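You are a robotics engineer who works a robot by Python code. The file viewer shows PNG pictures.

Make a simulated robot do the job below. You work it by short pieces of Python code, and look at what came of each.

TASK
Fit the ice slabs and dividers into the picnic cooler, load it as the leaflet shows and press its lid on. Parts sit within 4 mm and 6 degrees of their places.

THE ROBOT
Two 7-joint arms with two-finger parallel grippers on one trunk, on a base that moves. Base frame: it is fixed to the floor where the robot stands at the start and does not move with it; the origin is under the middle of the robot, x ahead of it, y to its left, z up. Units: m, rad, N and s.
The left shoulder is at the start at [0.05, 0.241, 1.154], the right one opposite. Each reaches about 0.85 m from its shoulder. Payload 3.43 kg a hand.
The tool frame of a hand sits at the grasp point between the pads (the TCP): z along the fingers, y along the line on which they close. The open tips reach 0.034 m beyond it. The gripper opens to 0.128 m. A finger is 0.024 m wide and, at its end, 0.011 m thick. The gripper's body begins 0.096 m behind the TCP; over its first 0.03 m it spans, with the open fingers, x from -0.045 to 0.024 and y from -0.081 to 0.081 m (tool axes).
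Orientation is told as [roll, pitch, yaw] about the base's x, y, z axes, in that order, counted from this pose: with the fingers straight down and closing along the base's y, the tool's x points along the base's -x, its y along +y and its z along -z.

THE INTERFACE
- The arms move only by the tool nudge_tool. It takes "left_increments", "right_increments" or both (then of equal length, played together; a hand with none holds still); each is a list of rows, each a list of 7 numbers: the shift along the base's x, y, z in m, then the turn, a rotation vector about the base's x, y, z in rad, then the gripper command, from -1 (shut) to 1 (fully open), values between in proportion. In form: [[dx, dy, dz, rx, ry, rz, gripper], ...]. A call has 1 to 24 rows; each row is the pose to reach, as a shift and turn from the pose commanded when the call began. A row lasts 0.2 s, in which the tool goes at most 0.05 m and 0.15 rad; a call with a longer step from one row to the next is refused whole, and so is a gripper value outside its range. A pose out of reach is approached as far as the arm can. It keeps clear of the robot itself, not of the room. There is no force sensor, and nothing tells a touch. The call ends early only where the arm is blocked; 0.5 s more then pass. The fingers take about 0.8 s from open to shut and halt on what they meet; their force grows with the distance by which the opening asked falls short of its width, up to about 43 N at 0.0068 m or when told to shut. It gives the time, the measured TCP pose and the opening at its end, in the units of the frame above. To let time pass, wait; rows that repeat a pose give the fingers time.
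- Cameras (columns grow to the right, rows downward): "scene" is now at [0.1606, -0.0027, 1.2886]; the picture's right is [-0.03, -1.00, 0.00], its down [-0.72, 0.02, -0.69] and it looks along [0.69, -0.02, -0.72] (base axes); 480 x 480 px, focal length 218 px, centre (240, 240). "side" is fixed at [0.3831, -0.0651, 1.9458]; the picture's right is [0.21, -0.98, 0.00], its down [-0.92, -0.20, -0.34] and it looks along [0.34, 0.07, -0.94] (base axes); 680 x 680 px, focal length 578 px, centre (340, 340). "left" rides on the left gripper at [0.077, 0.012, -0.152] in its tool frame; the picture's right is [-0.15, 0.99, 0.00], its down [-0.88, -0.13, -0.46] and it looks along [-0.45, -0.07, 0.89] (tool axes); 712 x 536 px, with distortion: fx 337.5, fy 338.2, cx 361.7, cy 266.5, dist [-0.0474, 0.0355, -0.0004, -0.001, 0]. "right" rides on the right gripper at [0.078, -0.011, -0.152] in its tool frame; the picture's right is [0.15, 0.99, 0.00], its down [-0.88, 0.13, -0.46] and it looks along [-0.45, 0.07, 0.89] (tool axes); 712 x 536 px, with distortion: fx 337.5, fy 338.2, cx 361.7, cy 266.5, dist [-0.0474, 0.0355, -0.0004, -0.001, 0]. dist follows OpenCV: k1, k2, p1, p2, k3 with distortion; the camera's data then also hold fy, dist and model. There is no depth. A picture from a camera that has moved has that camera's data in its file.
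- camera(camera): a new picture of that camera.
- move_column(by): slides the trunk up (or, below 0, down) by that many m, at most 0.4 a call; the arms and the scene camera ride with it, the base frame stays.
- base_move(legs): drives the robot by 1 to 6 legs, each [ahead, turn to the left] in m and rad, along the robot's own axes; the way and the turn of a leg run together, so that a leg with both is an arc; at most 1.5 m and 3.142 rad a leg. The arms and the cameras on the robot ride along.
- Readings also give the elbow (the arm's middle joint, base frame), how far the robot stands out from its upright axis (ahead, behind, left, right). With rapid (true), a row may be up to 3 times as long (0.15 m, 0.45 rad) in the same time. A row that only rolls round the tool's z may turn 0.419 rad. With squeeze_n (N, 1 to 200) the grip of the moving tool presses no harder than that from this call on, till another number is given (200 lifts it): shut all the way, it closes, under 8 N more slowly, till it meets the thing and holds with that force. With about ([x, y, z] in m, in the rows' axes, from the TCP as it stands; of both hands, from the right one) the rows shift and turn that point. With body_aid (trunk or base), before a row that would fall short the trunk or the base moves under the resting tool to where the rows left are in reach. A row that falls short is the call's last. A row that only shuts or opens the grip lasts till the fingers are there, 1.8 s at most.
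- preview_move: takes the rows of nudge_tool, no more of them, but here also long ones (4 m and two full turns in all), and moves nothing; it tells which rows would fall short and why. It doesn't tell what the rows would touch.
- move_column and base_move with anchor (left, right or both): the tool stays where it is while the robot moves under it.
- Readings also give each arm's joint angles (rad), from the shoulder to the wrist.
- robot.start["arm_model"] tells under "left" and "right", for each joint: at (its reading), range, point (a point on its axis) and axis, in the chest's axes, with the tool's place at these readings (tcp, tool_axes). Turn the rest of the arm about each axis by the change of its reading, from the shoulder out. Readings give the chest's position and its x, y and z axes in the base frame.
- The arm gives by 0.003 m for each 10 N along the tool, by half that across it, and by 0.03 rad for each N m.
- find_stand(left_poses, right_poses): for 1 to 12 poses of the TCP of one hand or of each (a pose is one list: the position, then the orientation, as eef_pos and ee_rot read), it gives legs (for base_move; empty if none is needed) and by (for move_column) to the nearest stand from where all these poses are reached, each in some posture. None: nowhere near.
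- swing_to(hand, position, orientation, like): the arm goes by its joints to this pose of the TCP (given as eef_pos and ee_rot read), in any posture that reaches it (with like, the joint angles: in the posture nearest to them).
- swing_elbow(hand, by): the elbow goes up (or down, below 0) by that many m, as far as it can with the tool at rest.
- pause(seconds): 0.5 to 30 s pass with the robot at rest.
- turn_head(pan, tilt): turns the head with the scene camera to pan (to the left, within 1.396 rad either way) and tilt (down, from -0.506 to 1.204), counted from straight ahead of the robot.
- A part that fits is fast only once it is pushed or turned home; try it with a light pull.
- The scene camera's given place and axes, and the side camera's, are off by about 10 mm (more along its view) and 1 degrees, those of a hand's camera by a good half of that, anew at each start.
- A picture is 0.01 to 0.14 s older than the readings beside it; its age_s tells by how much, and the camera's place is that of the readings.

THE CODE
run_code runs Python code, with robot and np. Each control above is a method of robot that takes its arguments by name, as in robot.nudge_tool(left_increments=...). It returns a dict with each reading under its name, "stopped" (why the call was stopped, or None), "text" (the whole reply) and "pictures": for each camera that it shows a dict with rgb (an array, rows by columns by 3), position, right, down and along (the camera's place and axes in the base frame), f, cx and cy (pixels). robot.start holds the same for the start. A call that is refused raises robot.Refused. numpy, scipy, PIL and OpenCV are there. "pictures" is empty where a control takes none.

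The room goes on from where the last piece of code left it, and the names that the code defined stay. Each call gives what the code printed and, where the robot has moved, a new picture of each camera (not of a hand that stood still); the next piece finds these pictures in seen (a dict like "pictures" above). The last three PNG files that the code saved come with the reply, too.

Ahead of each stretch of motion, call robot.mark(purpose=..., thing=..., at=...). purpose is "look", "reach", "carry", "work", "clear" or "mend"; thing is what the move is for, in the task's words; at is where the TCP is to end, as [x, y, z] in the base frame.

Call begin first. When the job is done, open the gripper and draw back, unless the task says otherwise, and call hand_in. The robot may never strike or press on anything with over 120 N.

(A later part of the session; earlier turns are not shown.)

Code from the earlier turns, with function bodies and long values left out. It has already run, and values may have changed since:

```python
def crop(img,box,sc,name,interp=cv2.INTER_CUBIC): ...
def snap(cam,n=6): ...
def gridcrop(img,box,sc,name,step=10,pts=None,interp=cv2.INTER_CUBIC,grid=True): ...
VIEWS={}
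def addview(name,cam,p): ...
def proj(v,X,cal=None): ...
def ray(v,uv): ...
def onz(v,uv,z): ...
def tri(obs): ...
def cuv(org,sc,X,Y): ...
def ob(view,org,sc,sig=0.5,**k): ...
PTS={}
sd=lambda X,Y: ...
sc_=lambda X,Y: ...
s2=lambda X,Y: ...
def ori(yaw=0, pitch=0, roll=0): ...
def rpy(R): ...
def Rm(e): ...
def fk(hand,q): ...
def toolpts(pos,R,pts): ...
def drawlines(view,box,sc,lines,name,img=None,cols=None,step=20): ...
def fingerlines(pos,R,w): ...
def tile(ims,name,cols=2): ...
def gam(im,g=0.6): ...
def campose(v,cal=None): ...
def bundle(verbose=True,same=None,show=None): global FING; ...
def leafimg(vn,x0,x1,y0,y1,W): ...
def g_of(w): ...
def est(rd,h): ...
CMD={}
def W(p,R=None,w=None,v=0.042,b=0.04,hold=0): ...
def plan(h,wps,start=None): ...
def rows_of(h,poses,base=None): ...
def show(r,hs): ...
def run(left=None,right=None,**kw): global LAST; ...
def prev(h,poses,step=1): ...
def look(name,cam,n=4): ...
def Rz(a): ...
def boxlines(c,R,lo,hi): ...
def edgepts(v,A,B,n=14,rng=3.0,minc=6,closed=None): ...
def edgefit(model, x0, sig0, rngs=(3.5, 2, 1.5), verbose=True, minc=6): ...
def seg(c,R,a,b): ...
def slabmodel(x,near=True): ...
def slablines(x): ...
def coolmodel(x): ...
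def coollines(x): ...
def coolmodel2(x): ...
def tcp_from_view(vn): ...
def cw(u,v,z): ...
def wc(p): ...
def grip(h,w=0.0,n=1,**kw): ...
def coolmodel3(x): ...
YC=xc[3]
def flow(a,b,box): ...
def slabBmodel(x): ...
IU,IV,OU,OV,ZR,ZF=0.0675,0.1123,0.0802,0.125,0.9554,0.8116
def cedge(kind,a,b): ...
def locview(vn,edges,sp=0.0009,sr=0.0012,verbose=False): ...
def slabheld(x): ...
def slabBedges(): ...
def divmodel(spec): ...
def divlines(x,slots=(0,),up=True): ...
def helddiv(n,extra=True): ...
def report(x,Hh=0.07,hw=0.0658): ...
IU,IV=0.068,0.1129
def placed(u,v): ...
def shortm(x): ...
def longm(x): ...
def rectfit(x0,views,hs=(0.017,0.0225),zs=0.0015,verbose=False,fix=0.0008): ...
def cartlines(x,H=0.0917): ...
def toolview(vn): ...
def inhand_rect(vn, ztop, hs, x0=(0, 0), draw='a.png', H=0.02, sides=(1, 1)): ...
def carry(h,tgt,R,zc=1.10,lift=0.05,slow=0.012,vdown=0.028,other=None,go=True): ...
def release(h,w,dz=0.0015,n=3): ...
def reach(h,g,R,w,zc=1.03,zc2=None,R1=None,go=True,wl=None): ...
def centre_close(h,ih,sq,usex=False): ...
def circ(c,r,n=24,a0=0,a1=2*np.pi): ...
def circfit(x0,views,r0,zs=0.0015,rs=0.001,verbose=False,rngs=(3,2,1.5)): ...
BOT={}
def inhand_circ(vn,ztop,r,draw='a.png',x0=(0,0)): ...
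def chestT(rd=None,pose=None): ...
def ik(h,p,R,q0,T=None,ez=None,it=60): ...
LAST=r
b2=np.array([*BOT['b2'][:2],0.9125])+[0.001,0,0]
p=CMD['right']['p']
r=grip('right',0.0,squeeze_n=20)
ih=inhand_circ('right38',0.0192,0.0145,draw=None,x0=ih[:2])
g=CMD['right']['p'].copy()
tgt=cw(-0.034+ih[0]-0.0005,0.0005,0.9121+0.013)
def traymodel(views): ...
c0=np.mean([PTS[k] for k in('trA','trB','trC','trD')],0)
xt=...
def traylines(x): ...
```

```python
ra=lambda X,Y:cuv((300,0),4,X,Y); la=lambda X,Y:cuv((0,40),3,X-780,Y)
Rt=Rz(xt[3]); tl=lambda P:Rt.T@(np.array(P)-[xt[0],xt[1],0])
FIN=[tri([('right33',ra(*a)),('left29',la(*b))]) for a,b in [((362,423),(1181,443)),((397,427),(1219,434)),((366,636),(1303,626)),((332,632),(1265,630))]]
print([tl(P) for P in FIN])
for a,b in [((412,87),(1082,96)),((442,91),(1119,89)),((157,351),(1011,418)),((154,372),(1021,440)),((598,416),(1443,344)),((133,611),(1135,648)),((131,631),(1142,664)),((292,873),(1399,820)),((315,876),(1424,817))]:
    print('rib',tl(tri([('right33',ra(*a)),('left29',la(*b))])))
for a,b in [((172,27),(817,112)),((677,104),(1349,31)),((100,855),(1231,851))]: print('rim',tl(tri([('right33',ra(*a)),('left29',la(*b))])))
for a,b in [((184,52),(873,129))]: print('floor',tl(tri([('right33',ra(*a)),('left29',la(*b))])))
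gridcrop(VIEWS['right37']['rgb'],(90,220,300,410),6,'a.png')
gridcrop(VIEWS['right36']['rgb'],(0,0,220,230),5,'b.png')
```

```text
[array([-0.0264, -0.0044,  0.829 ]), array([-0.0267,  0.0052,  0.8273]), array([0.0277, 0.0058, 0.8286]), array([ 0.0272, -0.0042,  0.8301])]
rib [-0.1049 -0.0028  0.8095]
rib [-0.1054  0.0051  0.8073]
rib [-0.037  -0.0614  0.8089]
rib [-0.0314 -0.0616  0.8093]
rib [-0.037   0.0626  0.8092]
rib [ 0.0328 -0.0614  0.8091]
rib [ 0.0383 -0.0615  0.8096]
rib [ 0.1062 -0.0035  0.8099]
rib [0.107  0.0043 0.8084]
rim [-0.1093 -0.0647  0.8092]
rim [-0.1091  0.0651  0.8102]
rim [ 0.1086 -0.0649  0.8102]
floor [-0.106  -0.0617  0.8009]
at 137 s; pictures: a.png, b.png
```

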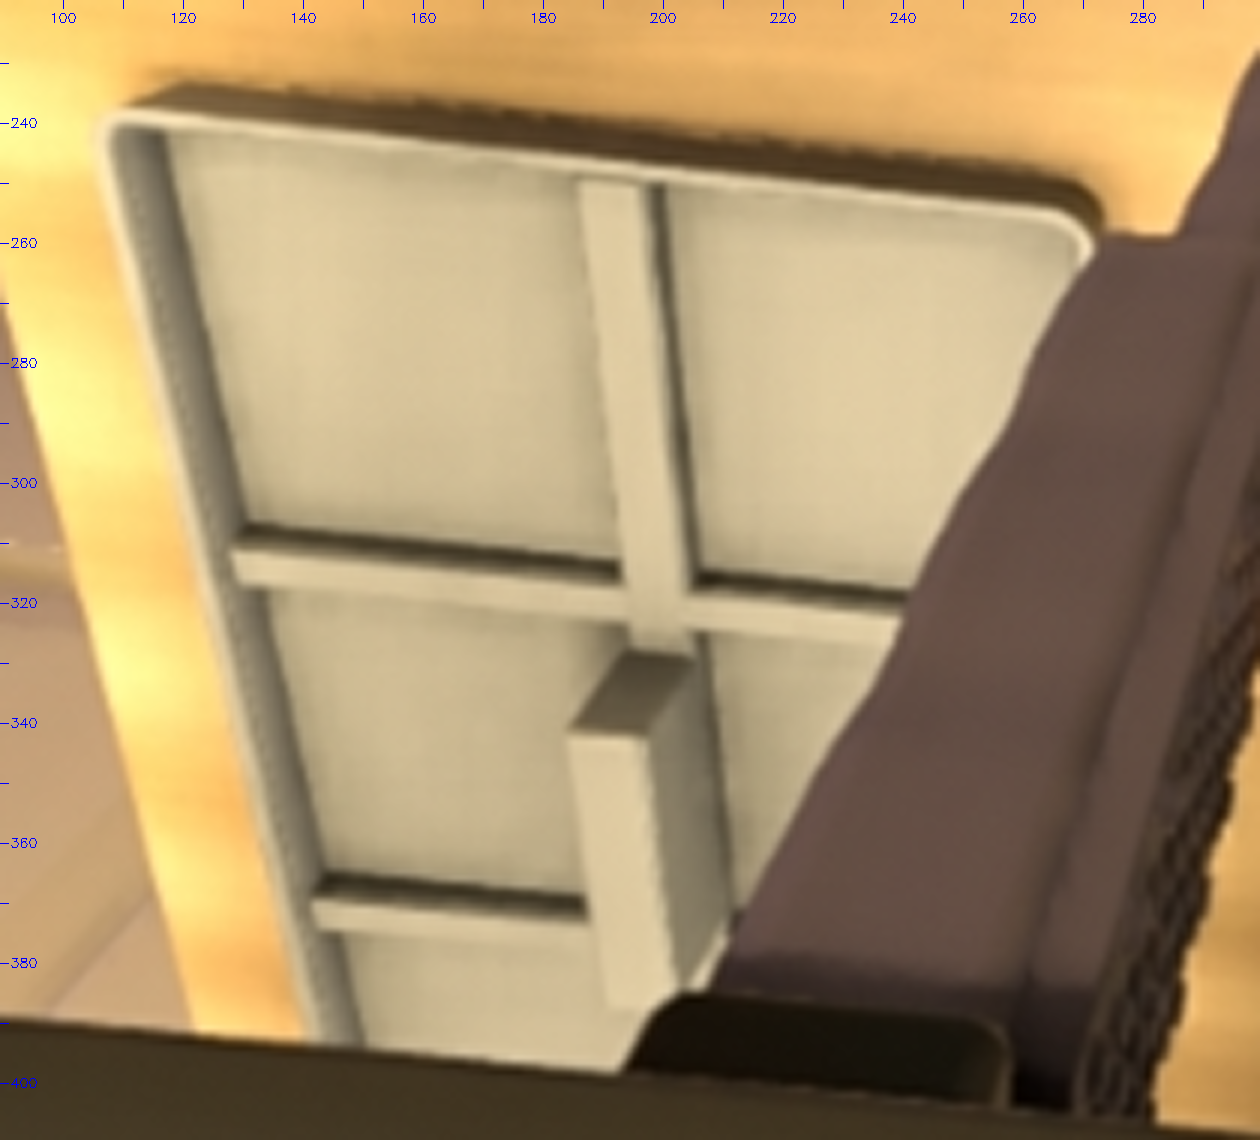

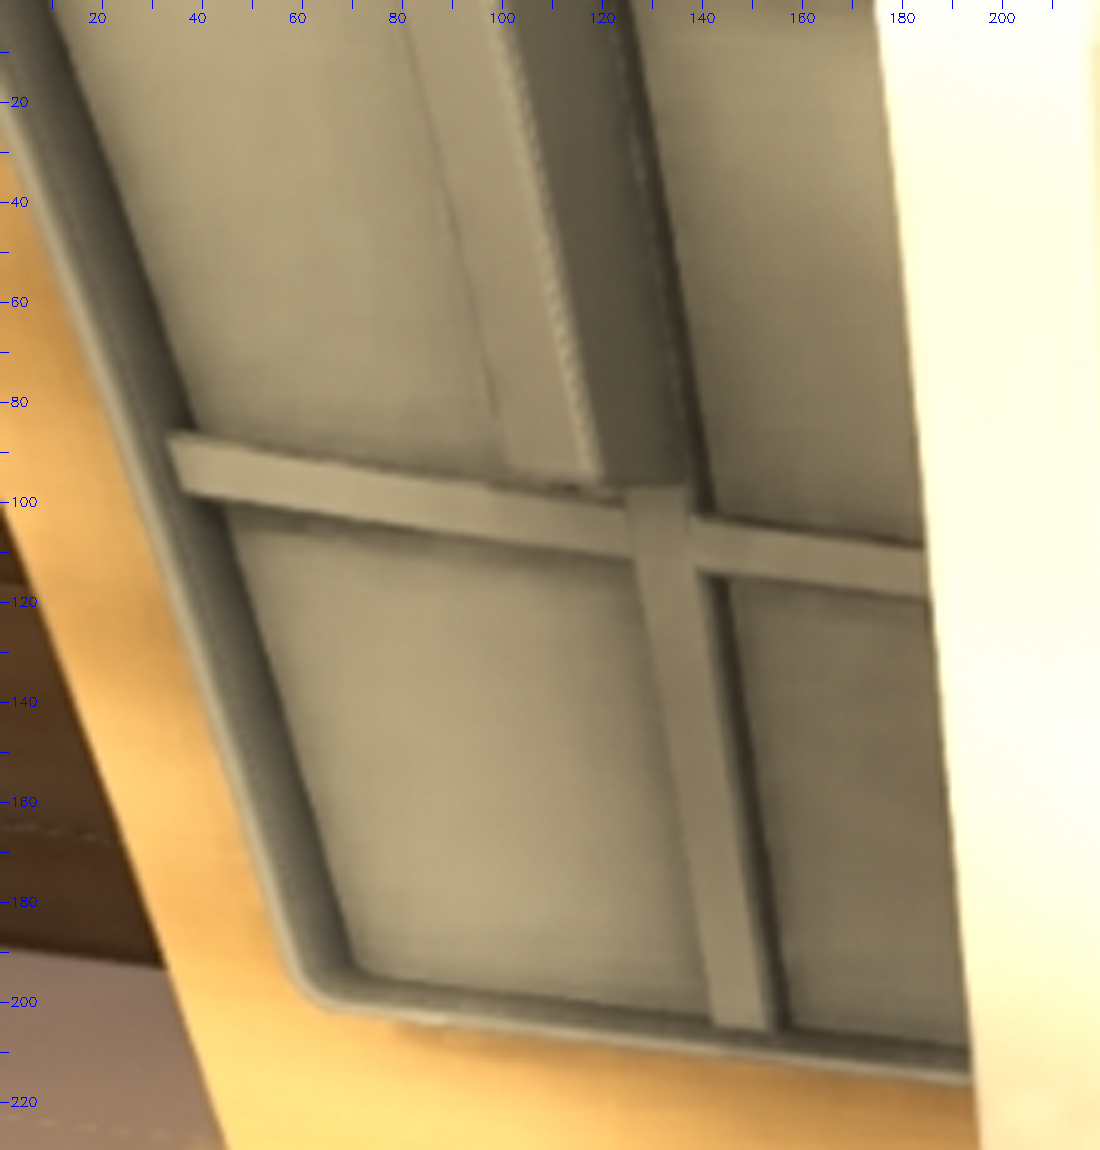

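```python
robot.mark(purpose="clear",thing="last bottle",at=list(CMD['right']['p']))
release('right',0.036,0.002)
gt=np.array([0.6768,-0.3087,0.8425]); p=CMD['right']['p']
pl=plan('right',[W([p[0],p[1],1.035],v=0.035,b=0.03),W([gt[0],gt[1],1.02],ori(-0.177+0.004),0.032,b=0.04),W(gt+[0,0,0.03],v=0.035),W(gt,v=0.02)])
t=cw(0,0,1.01)
pl2=plan('right',[W(gt+[0,0,0.19],b=.03),W([t[0],t[1],1.03],ori(YC-np.pi/2)),W(cw(0,0,0.958))],start=pl[-1]); prev('right',pl+pl2)
robot.mark(purpose="reach",thing="tray",at=list(gt))
run(right=pl)
look('right40','right'); look('side40','side'); look('scene40','scene')
finl=boxlines(np.array([0.6768,-0.3087,0.829]),Rz(-0.177),[-.027,-.0045,-.021],[.027,.0045,0])
drawlines('right40',(200,20,540,400),3,finl+traylines([0.6765,-0.309,0.811,-0.177,.110,.065]),'a.png')
drawlines('side40',(305,260,485,410),6,[circ(cw(0.034,s*0.0595,ZF+0.094),.0145) for s in (-1,1)]+[circ(cw(-0.034,0,ZF+0.094),.0145)],'b.png')
```

```text
["right joints allow a turn about the tool's z of: [5.236, -1.047]"]
right t 137.5 pos [0.7409, -0.087, 0.9262] err mm [ 0.5  0.  -0.9] rot err [0.    0.001 0.004] w 0.0357 q [1.738, 0.112, -1.768, 1.417, -1.374, 1.424, -1.868] elbow [0.5881, -0.3425, 1.2052] chest z 1.1547
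34 rows: every row is in reach
["right joints allow a turn about the tool's z of: [5.061, -0.873]"]
right t 141.2 pos [0.6774, -0.3105, 0.8436] err mm [ 0.6 -1.8  1.1] rot err [-0.001  0.002 -0.002] w 0.0423 q [1.635, 0.799, -1.883, 1.855, -1.602, 1.306, -2.096] elbow [0.477, -0.5137, 1.1577] chest z 1.1502
at 141 s; pictures: scene, right, side, a.png, b.png
```

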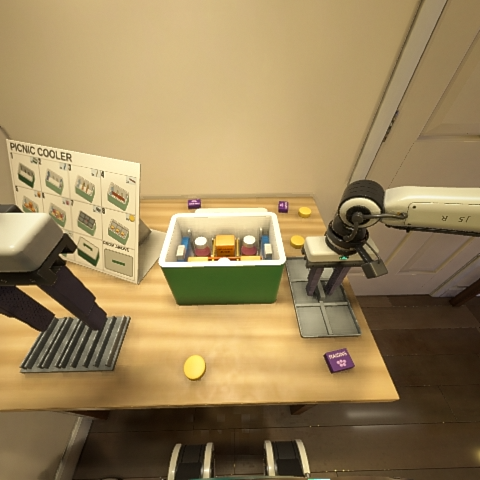

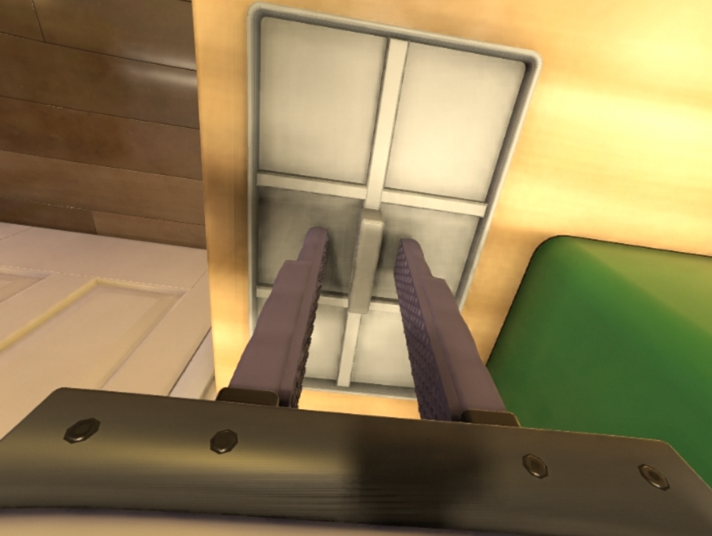

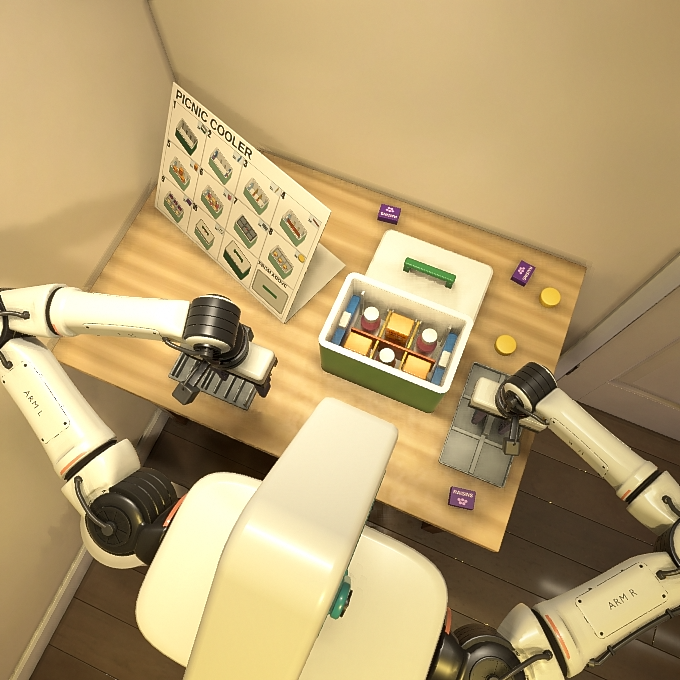

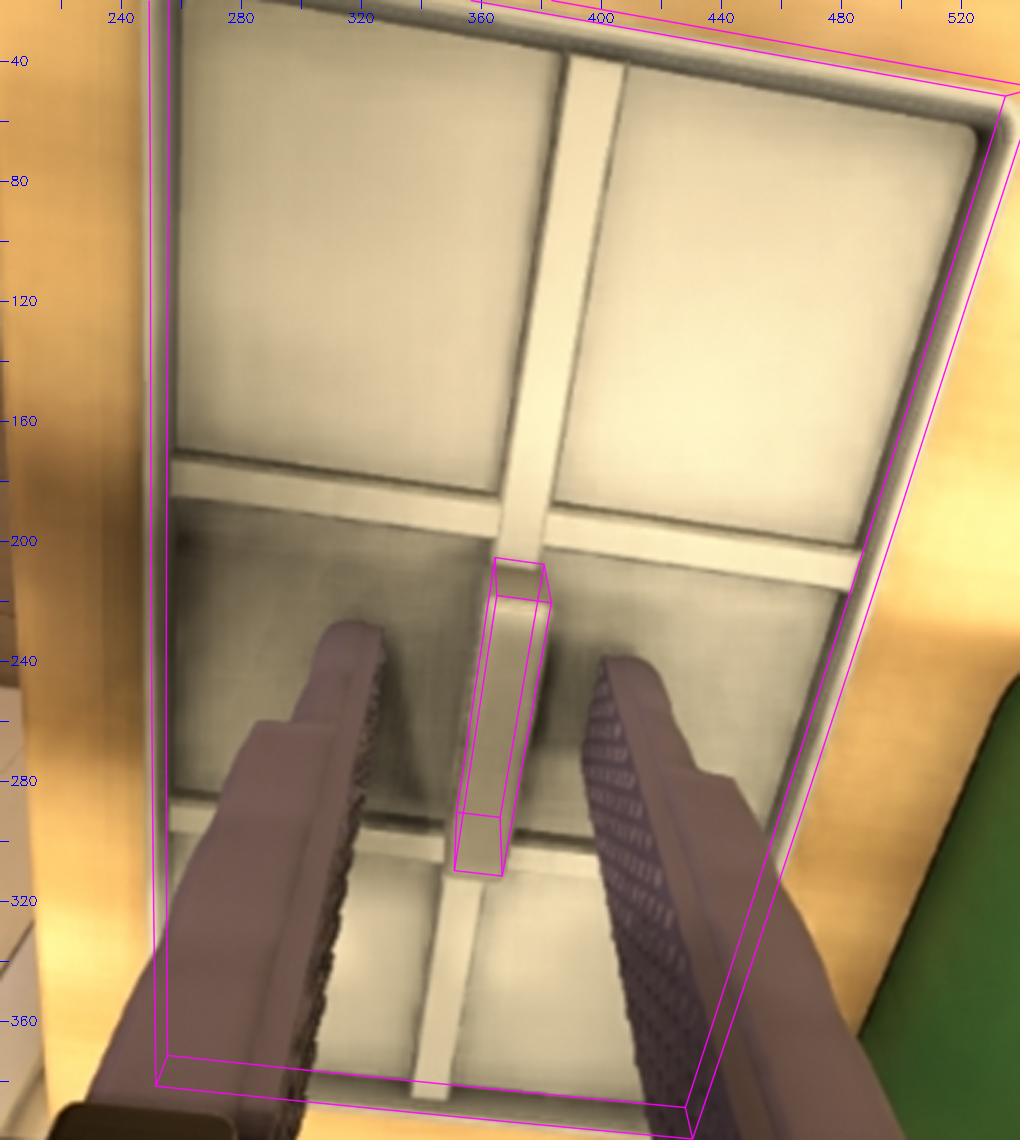

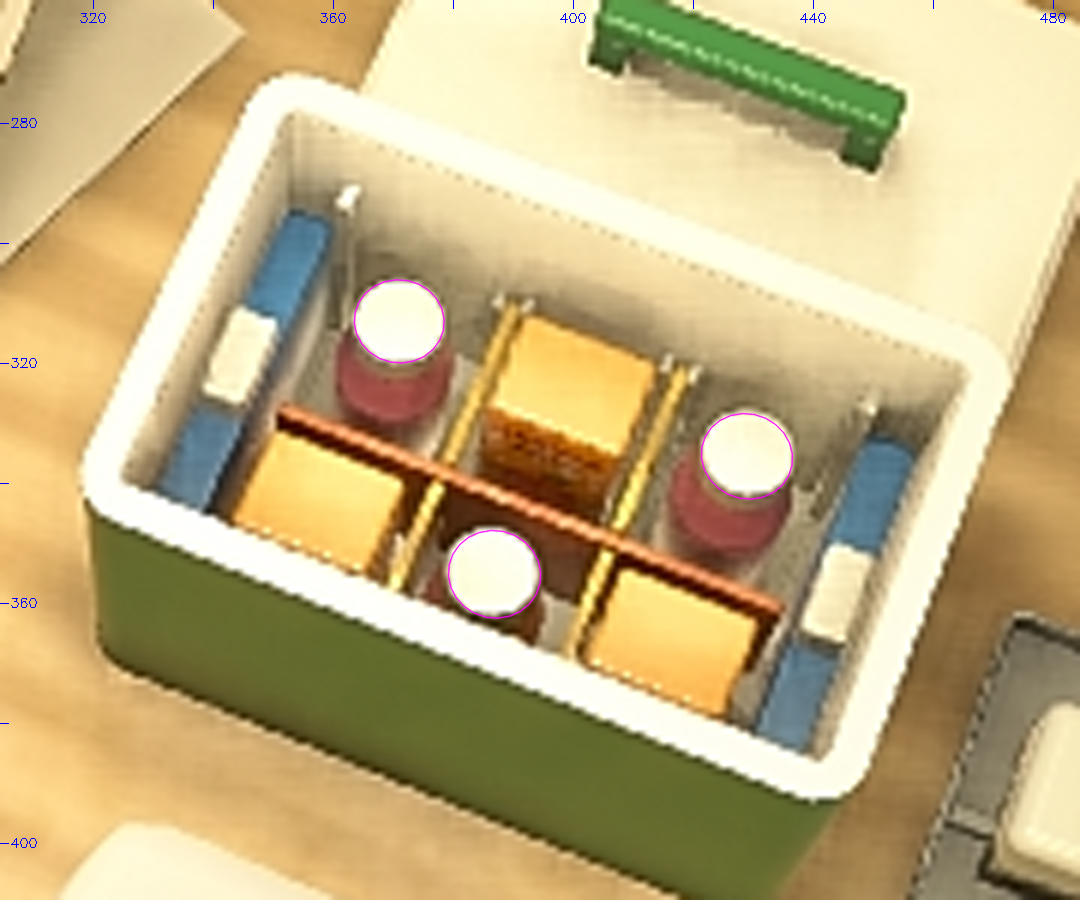

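```python
_plan0=plan
def plan(h,wps,start=None):
    out=_plan0(h,wps,start); s=start or CMD[h]; prevw=s['w']; targets=[k['w'] for k in wps if k['w'] is not None]
    cur=prevw; ti=0; res=[]
    for q in out:   # order each new opening in one step
        while ti<len(targets) and abs(targets[ti]-cur)<1e-9: ti+=1
        if ti<len(targets) and abs(q['w']-prevw)>1e-9 and abs(prevw-cur)<1e-9: cur=targets[ti]
        elif ti<len(targets) and abs(q['w']-cur)>1e-9 and abs(prevw-cur)<1e-9: cur=targets[ti]
        prevw=q['w']; res.append(dict(q,w=cur))
    res[-1]['w']=out[-1]['w']; return res
print([round(q['w'],3) for q in plan('right',[W([.7,-.3,1.0]),W([.7,-.1,1.0],None,0.05),W([.7,-.1,.9])])])
ih=inhand_rect('right40',0.8436-0.829,(0.027,0.0048),x0=(0,0.002),draw='a.png')
r=centre_close('right',ih,25)
assert 0.005<r['right_width']<0.012
look('right41','right')
g=CMD['right']['p'].copy(); t=cw(0,0,1.01)
robot.mark(purpose="carry",thing="tray",at=list(cw(0,0,0.958)))
run(right=plan('right',[W(g+[0,0,0.03],v=0.02,b=0),W(g+[0,0,0.19],b=.025),W([t[0],t[1],1.03],ori(YC-np.pi/2+0.002),b=0.012),W(t,v=0.015)]))
look('right42','right'); look('side42','side'); look('scene42','scene'); look('left42','left')
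gridcrop(VIEWS['right42']['rgb'],(180,0,620,420),3,'b.png')
gridcrop(VIEWS['scene42']['rgb'],(145,190,300,290),8,'c.png')
```

```text
[0.032, 0.032, 0.032, 0.032, 0.05, 0.05, 0.05, 0.05, 0.05, 0.05, 0.05, 0.05]
in hand [-0.3  2.4 14.5  9.3]
["right joints allow a turn about the tool's z of: [5.061, -0.873]"]
right t 142.7 pos [0.6779, -0.3081, 0.8416] err mm [ 0.7 -1.8 -0.9] rot err [-0.001  0.002 -0.002] w 0.0117 q [1.634, 0.794, -1.881, 1.855, -1.602, 1.306, -2.089] elbow [0.4763, -0.5171, 1.1578] chest z 1.1502
["right joints allow a turn about the tool's z of: [3.84, -2.443]"]
right t 147.0 pos [0.773, -0.0932, 1.0096] err mm [-0.1  0.5 -0.4] rot err [ 0.004  0.002 -0.   ] w 0.0114 q [1.92, 0.051, -1.794, 1.201, -1.169, 1.515, -0.469] elbow [0.5774, -0.3211, 1.2539] chest z 1.1534
at 147 s; pictures: scene, right, side, a.png, b.png, c.png
```

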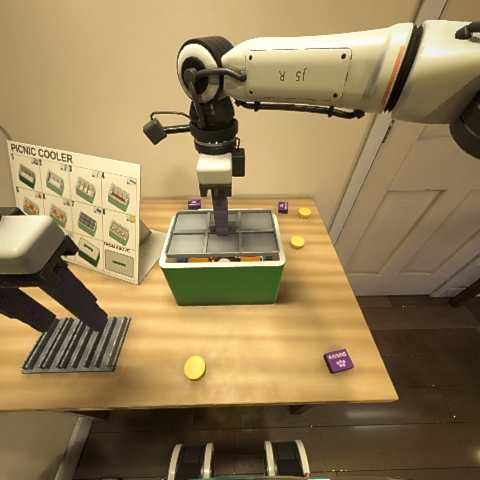

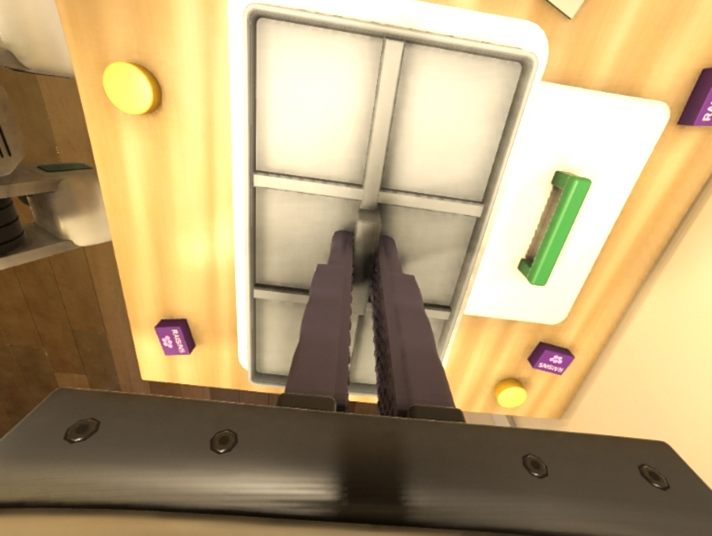

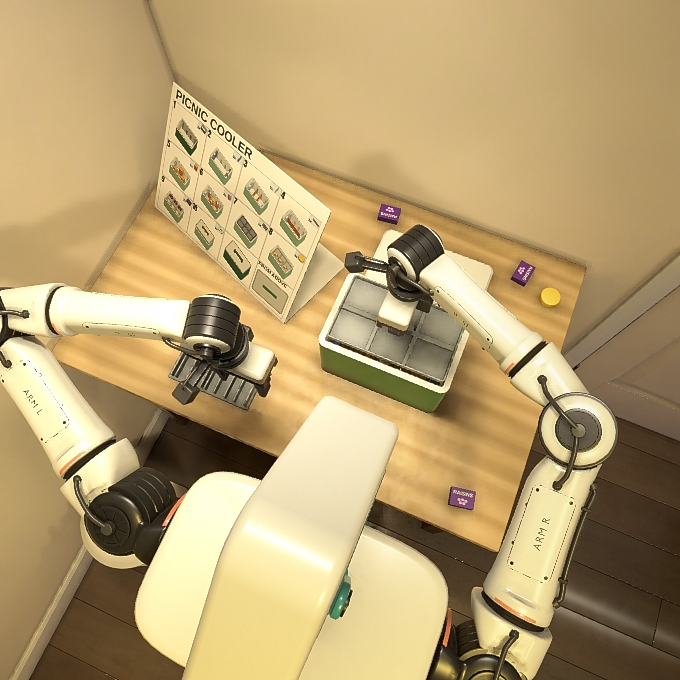

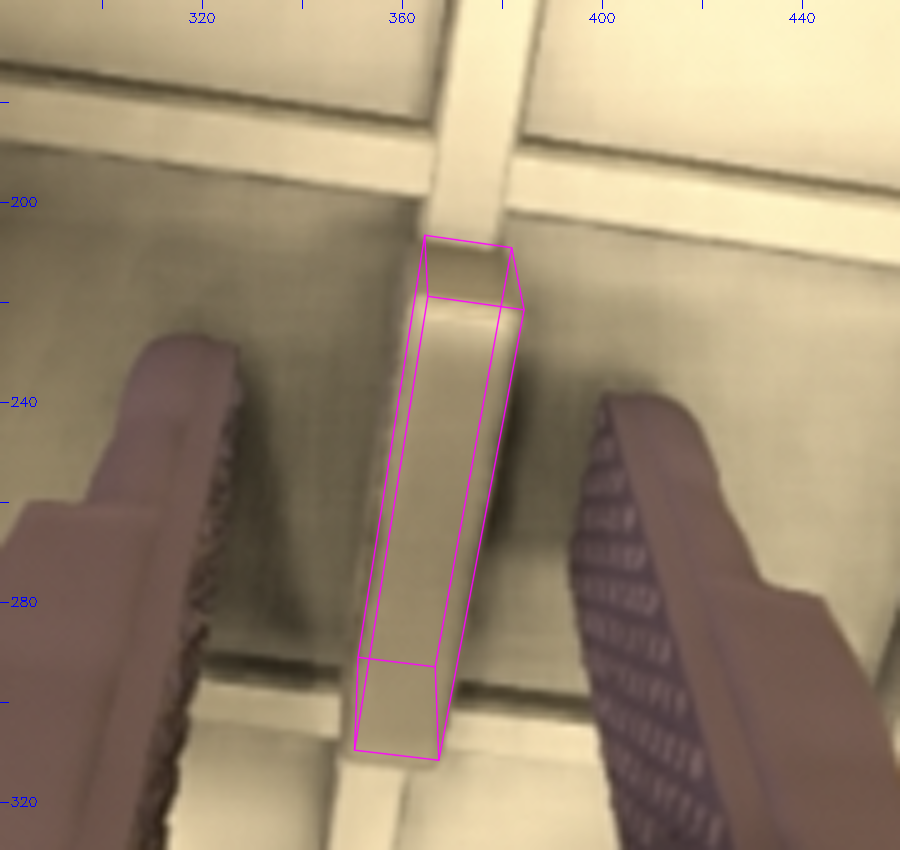

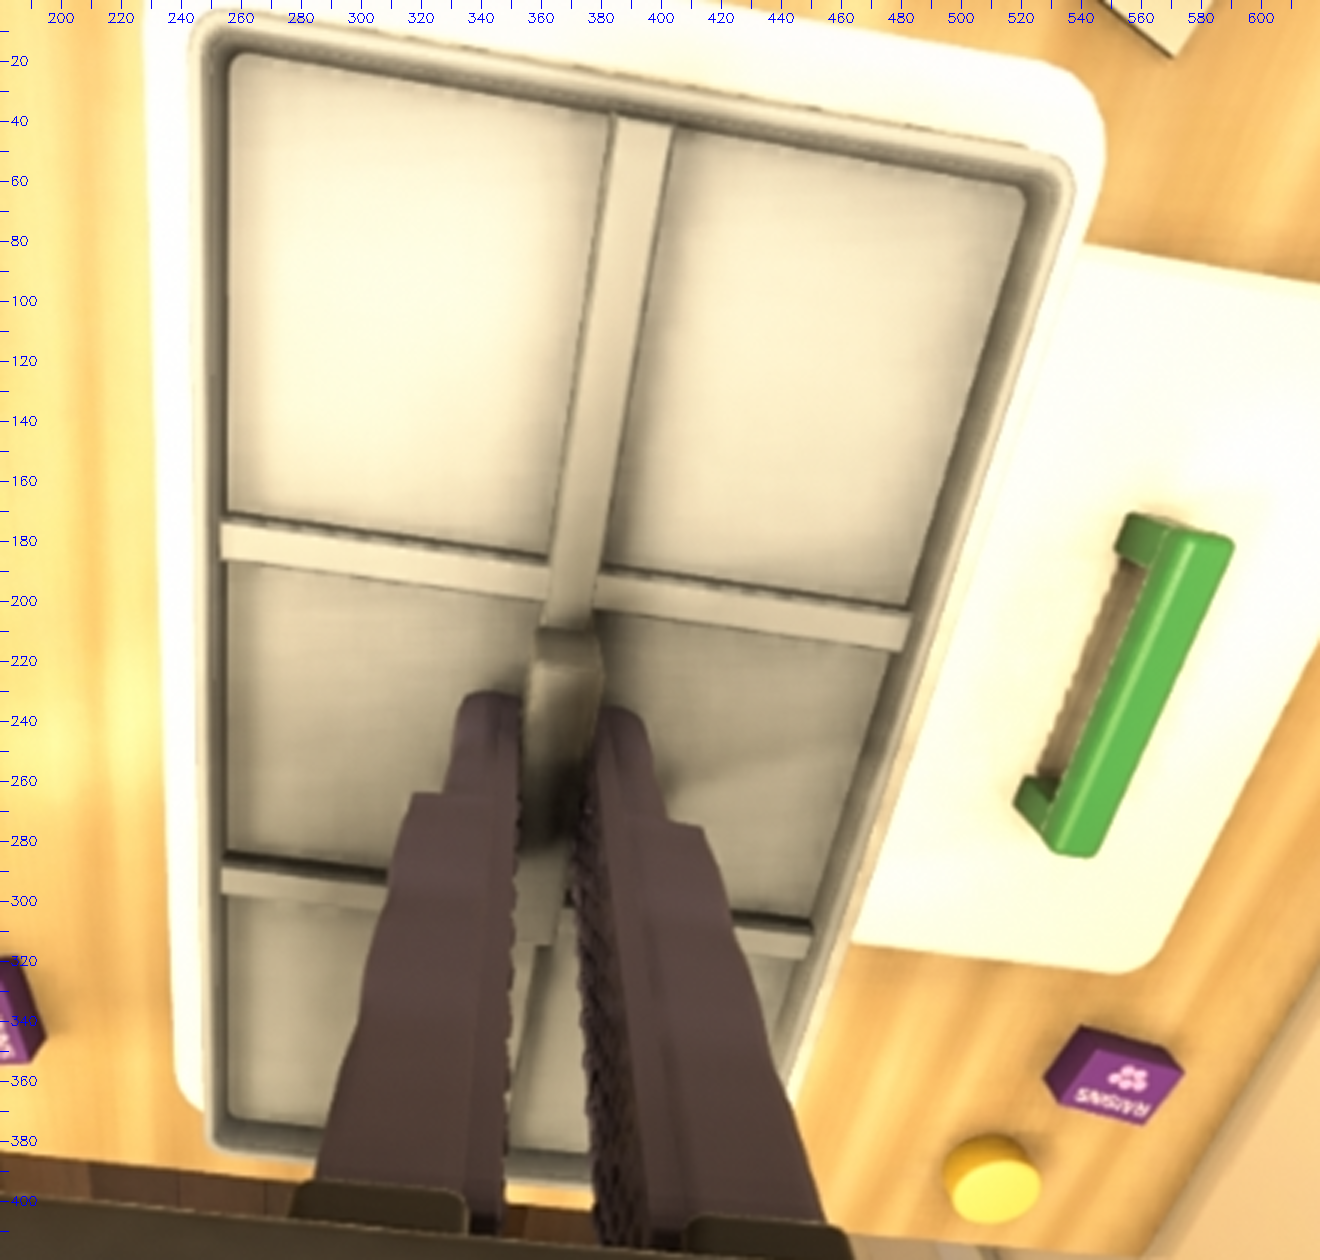

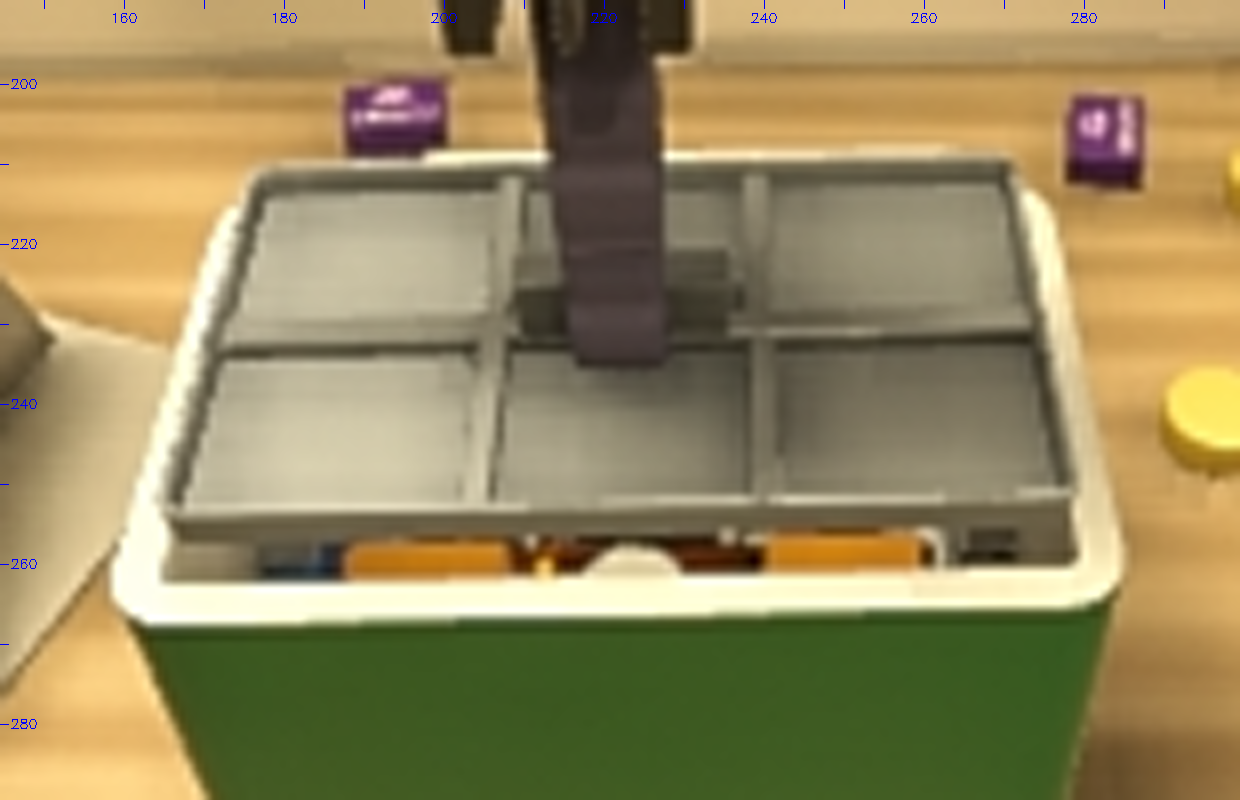

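```python
def coolerlines():
    L=[[cw(s*OU,t*OV,ZR) for s,t in ((-1,-1),(1,-1),(1,1),(-1,1),(-1,-1))],[cw(s*IU,t*IV,ZR) for s,t in ((-1,-1),(1,-1),(1,1),(-1,1),(-1,-1))]]
    return L
tc=CMD['right']['p']
x0=np.array([tc[0],tc[1],tc[2]-0.031,YC,0.065,0.110])
L=coolerlines()+traylines(x0)
cols=[(0,255,0)]*2+[(255,0,255)]*6
drawlines('right42',(0,60,712,536),2,L,'a.png',cols=cols)
uv=proj('scene42',tc); print(uv)
drawlines('scene42',(int(uv[0])-70,int(uv[1])-40,int(uv[0])+70,int(uv[1])+80),7,L,'b.png',cols=cols)
uv=proj('side42',tc); print(uv)
drawlines('side42',(int(uv[0])-110,int(uv[1])-80,int(uv[0])+110,int(uv[1])+100),5,L,'c.png',cols=cols)
```

```text
[221.5008 217.6262]
[398.6628 319.0088]
at 147 s; pictures: a.png, b.png, c.png
```

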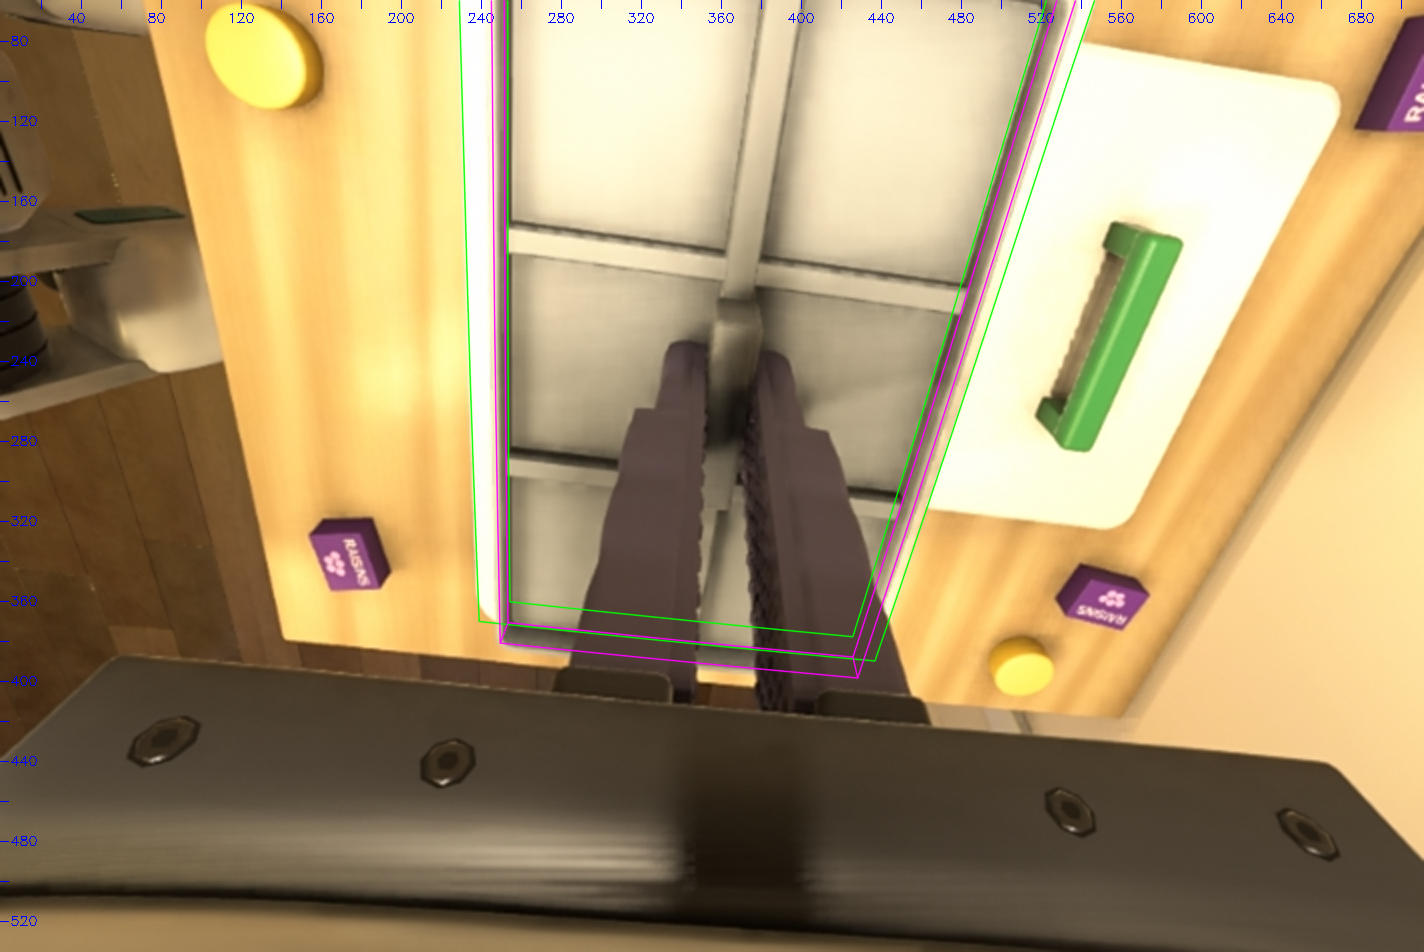

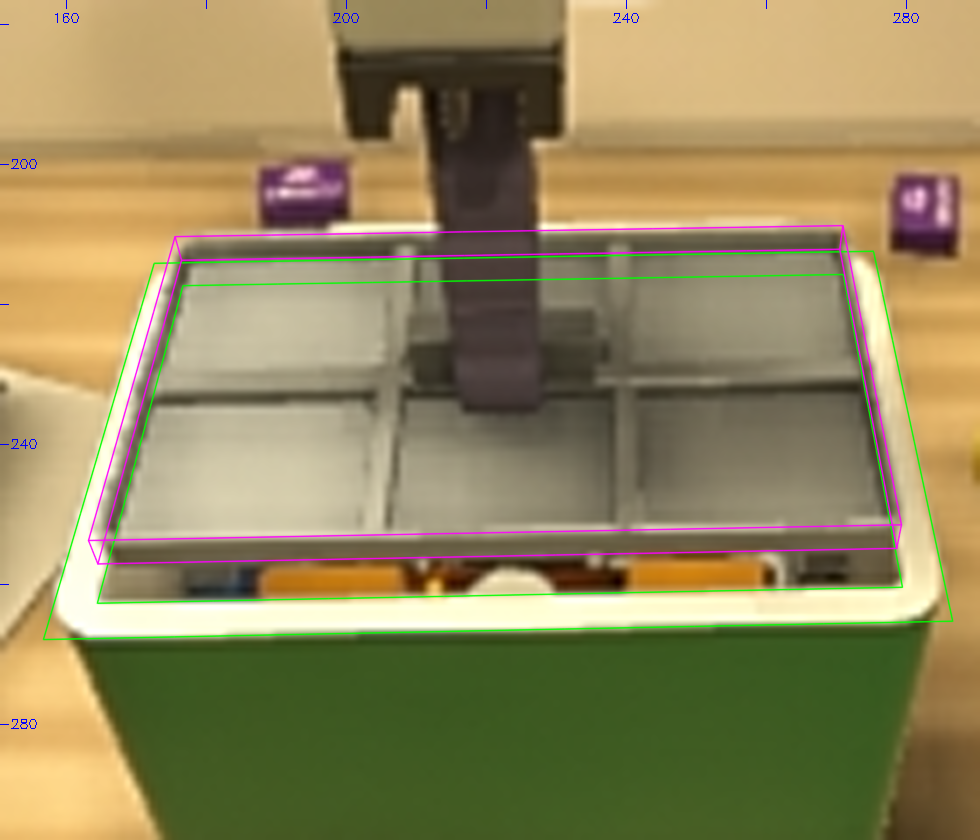

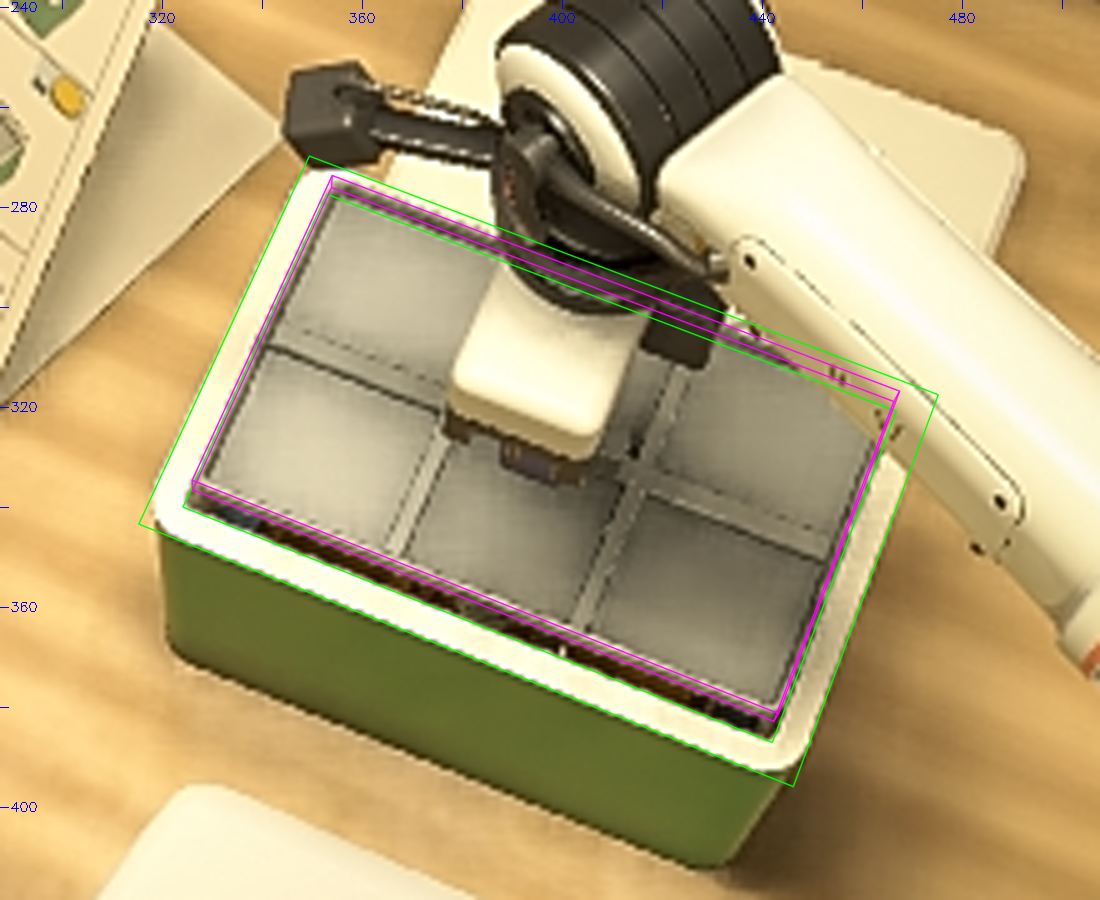

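```python
locview('right42',[('oF',-0.1,0.1),('oL',-0.06,0.06),('oB',0.06,0.1)],verbose=True)
locview('scene42',[('oF',-0.1,0.1),('iF',-0.1,0.1),('oL',-0.06,0.06),('oR',-0.06,0.06),('bF',-0.1,0.03)],verbose=True)
locview('side42',[('oF',-0.1,0.1),('iF',-0.1,0.1),('oL',-0.06,0.06),('oR',-0.06,0.03)],verbose=True)
x=edgefit(traymodel([('right42','nfl'),('scene42','flr'),('side42','lr')]),x0,[.002,.002,.001,.01,.001,.001],rngs=(2.5,2,1.5))
print(wc(x[:3]),x[3]-YC)
print(wc(tcp_from_view('right42')[2]))
L=coolerlines()+traylines(x)
drawlines('right42',(180,0,600,440),2.5,L,'a.png',cols=cols)
```

```text
x [ 0.      0.0012 -0.001   0.0001  0.      0.0004] 
sd [0.2 0.3 0.4 1.2 1.2 1.1] 
res [('right42', 14, 0.2), ('right42', 5, -0.2), ('right42', 13, -0.2)]
right42 d [ 0.   1.2 -1.   0.1  0.   0.4]
x [ 0.0001 -0.0001  0.     -0.0001 -0.0001 -0.0001] 
sd [0.7 0.6 0.7 1.1 1.  1.1] 
res [('scene42', 14, -0.0), ('scene42', 14, -0.0), ('scene42', 14, 0.0), ('scene42', 14, 0.0), ('scene42', 14, 0.1)]
scene42 d [ 0.1 -0.1  0.  -0.1 -0.1 -0.1]
x [-0.0001 -0.      0.     -0.0001  0.0001  0.0001] 
sd [0.8 0.8 0.9 0.8 0.8 1.1] 
res [('side42', 14, -0.0), ('side42', 14, 0.0), ('side42', 14, -0.0), ('side42', 14, 0.0)]
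side42 d [-0.1 -0.   0.  -0.1  0.1  0.1]
x [ 0.7739 -0.0943  0.9788 -0.1869  0.0649  0.1103] 
sd [0.2 0.5 0.9 2.3 0.4 0.5] 
res [('right42', 14, 0.0), ('right42', 12, -0.1), ('right42', 12, 0.0), ('scene42', 14, 0.6), ('scene42', 13, -1.1), ('scene42', 14, 0.2), ('side42', 9, -1.1), ('side42', 13, -1.0)]
[ 0.0009 -0.0004  0.9788] 0.00022270739050794797
[-0.0002  0.0006  1.0098]
at 147 s; pictures: a.png
```

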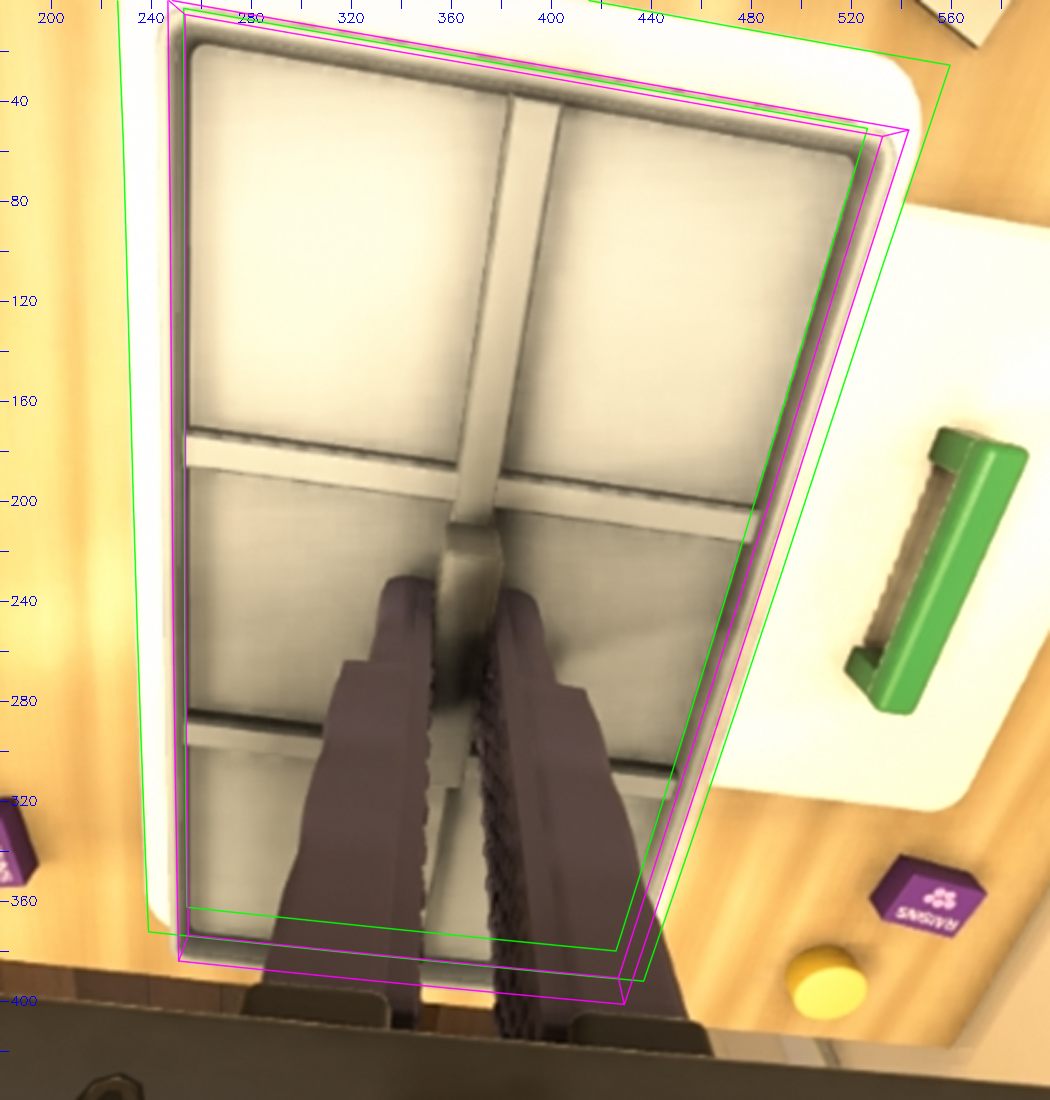

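```python
tgt=cw(-0.0006,0,0.9565)
robot.mark(purpose='carry',thing='tray',at=[float(a) for a in tgt])
pl=plan('right',[W(cw(-0.0006,0,0.99),v=0.007,b=0),W(cw(-0.0006,0,0.966),v=0.010,b=0),W(tgt,v=0.005)])
print(len(pl))
run(right=pl)
look('right43','right');look('scene43','scene');look('side43','side')
print(wc(LAST['right_eef_pos']))
tc=np.array(LAST['right_eef_pos'])
x0=np.array([tc[0],tc[1],tc[2]-0.031,YC,0.065,0.110])
L=coolerlines()+traylines(x0)
drawlines('right43',(120,0,660,440),2,L,'a.png',cols=cols)
drawlines('scene43',(151,177,291,297),7,L,'b.png',cols=cols)
```

```text
9
["right joints allow a turn about the tool's z of: [3.84, -2.618]"]
right t 148.9 pos [0.7725, -0.0945, 0.9608] err mm [ 0.  -0.9  4.3] rot err [ 0.002 -0.    -0.002] w 0.0114 q [1.859, 0.054, -1.862, 1.248, -1.204, 1.412, -0.447] elbow [0.5814, -0.3247, 1.2375] chest z 1.154
[-0.0004 -0.0009  0.9608]
at 149 s; pictures: scene, right, side, a.png, b.png
```

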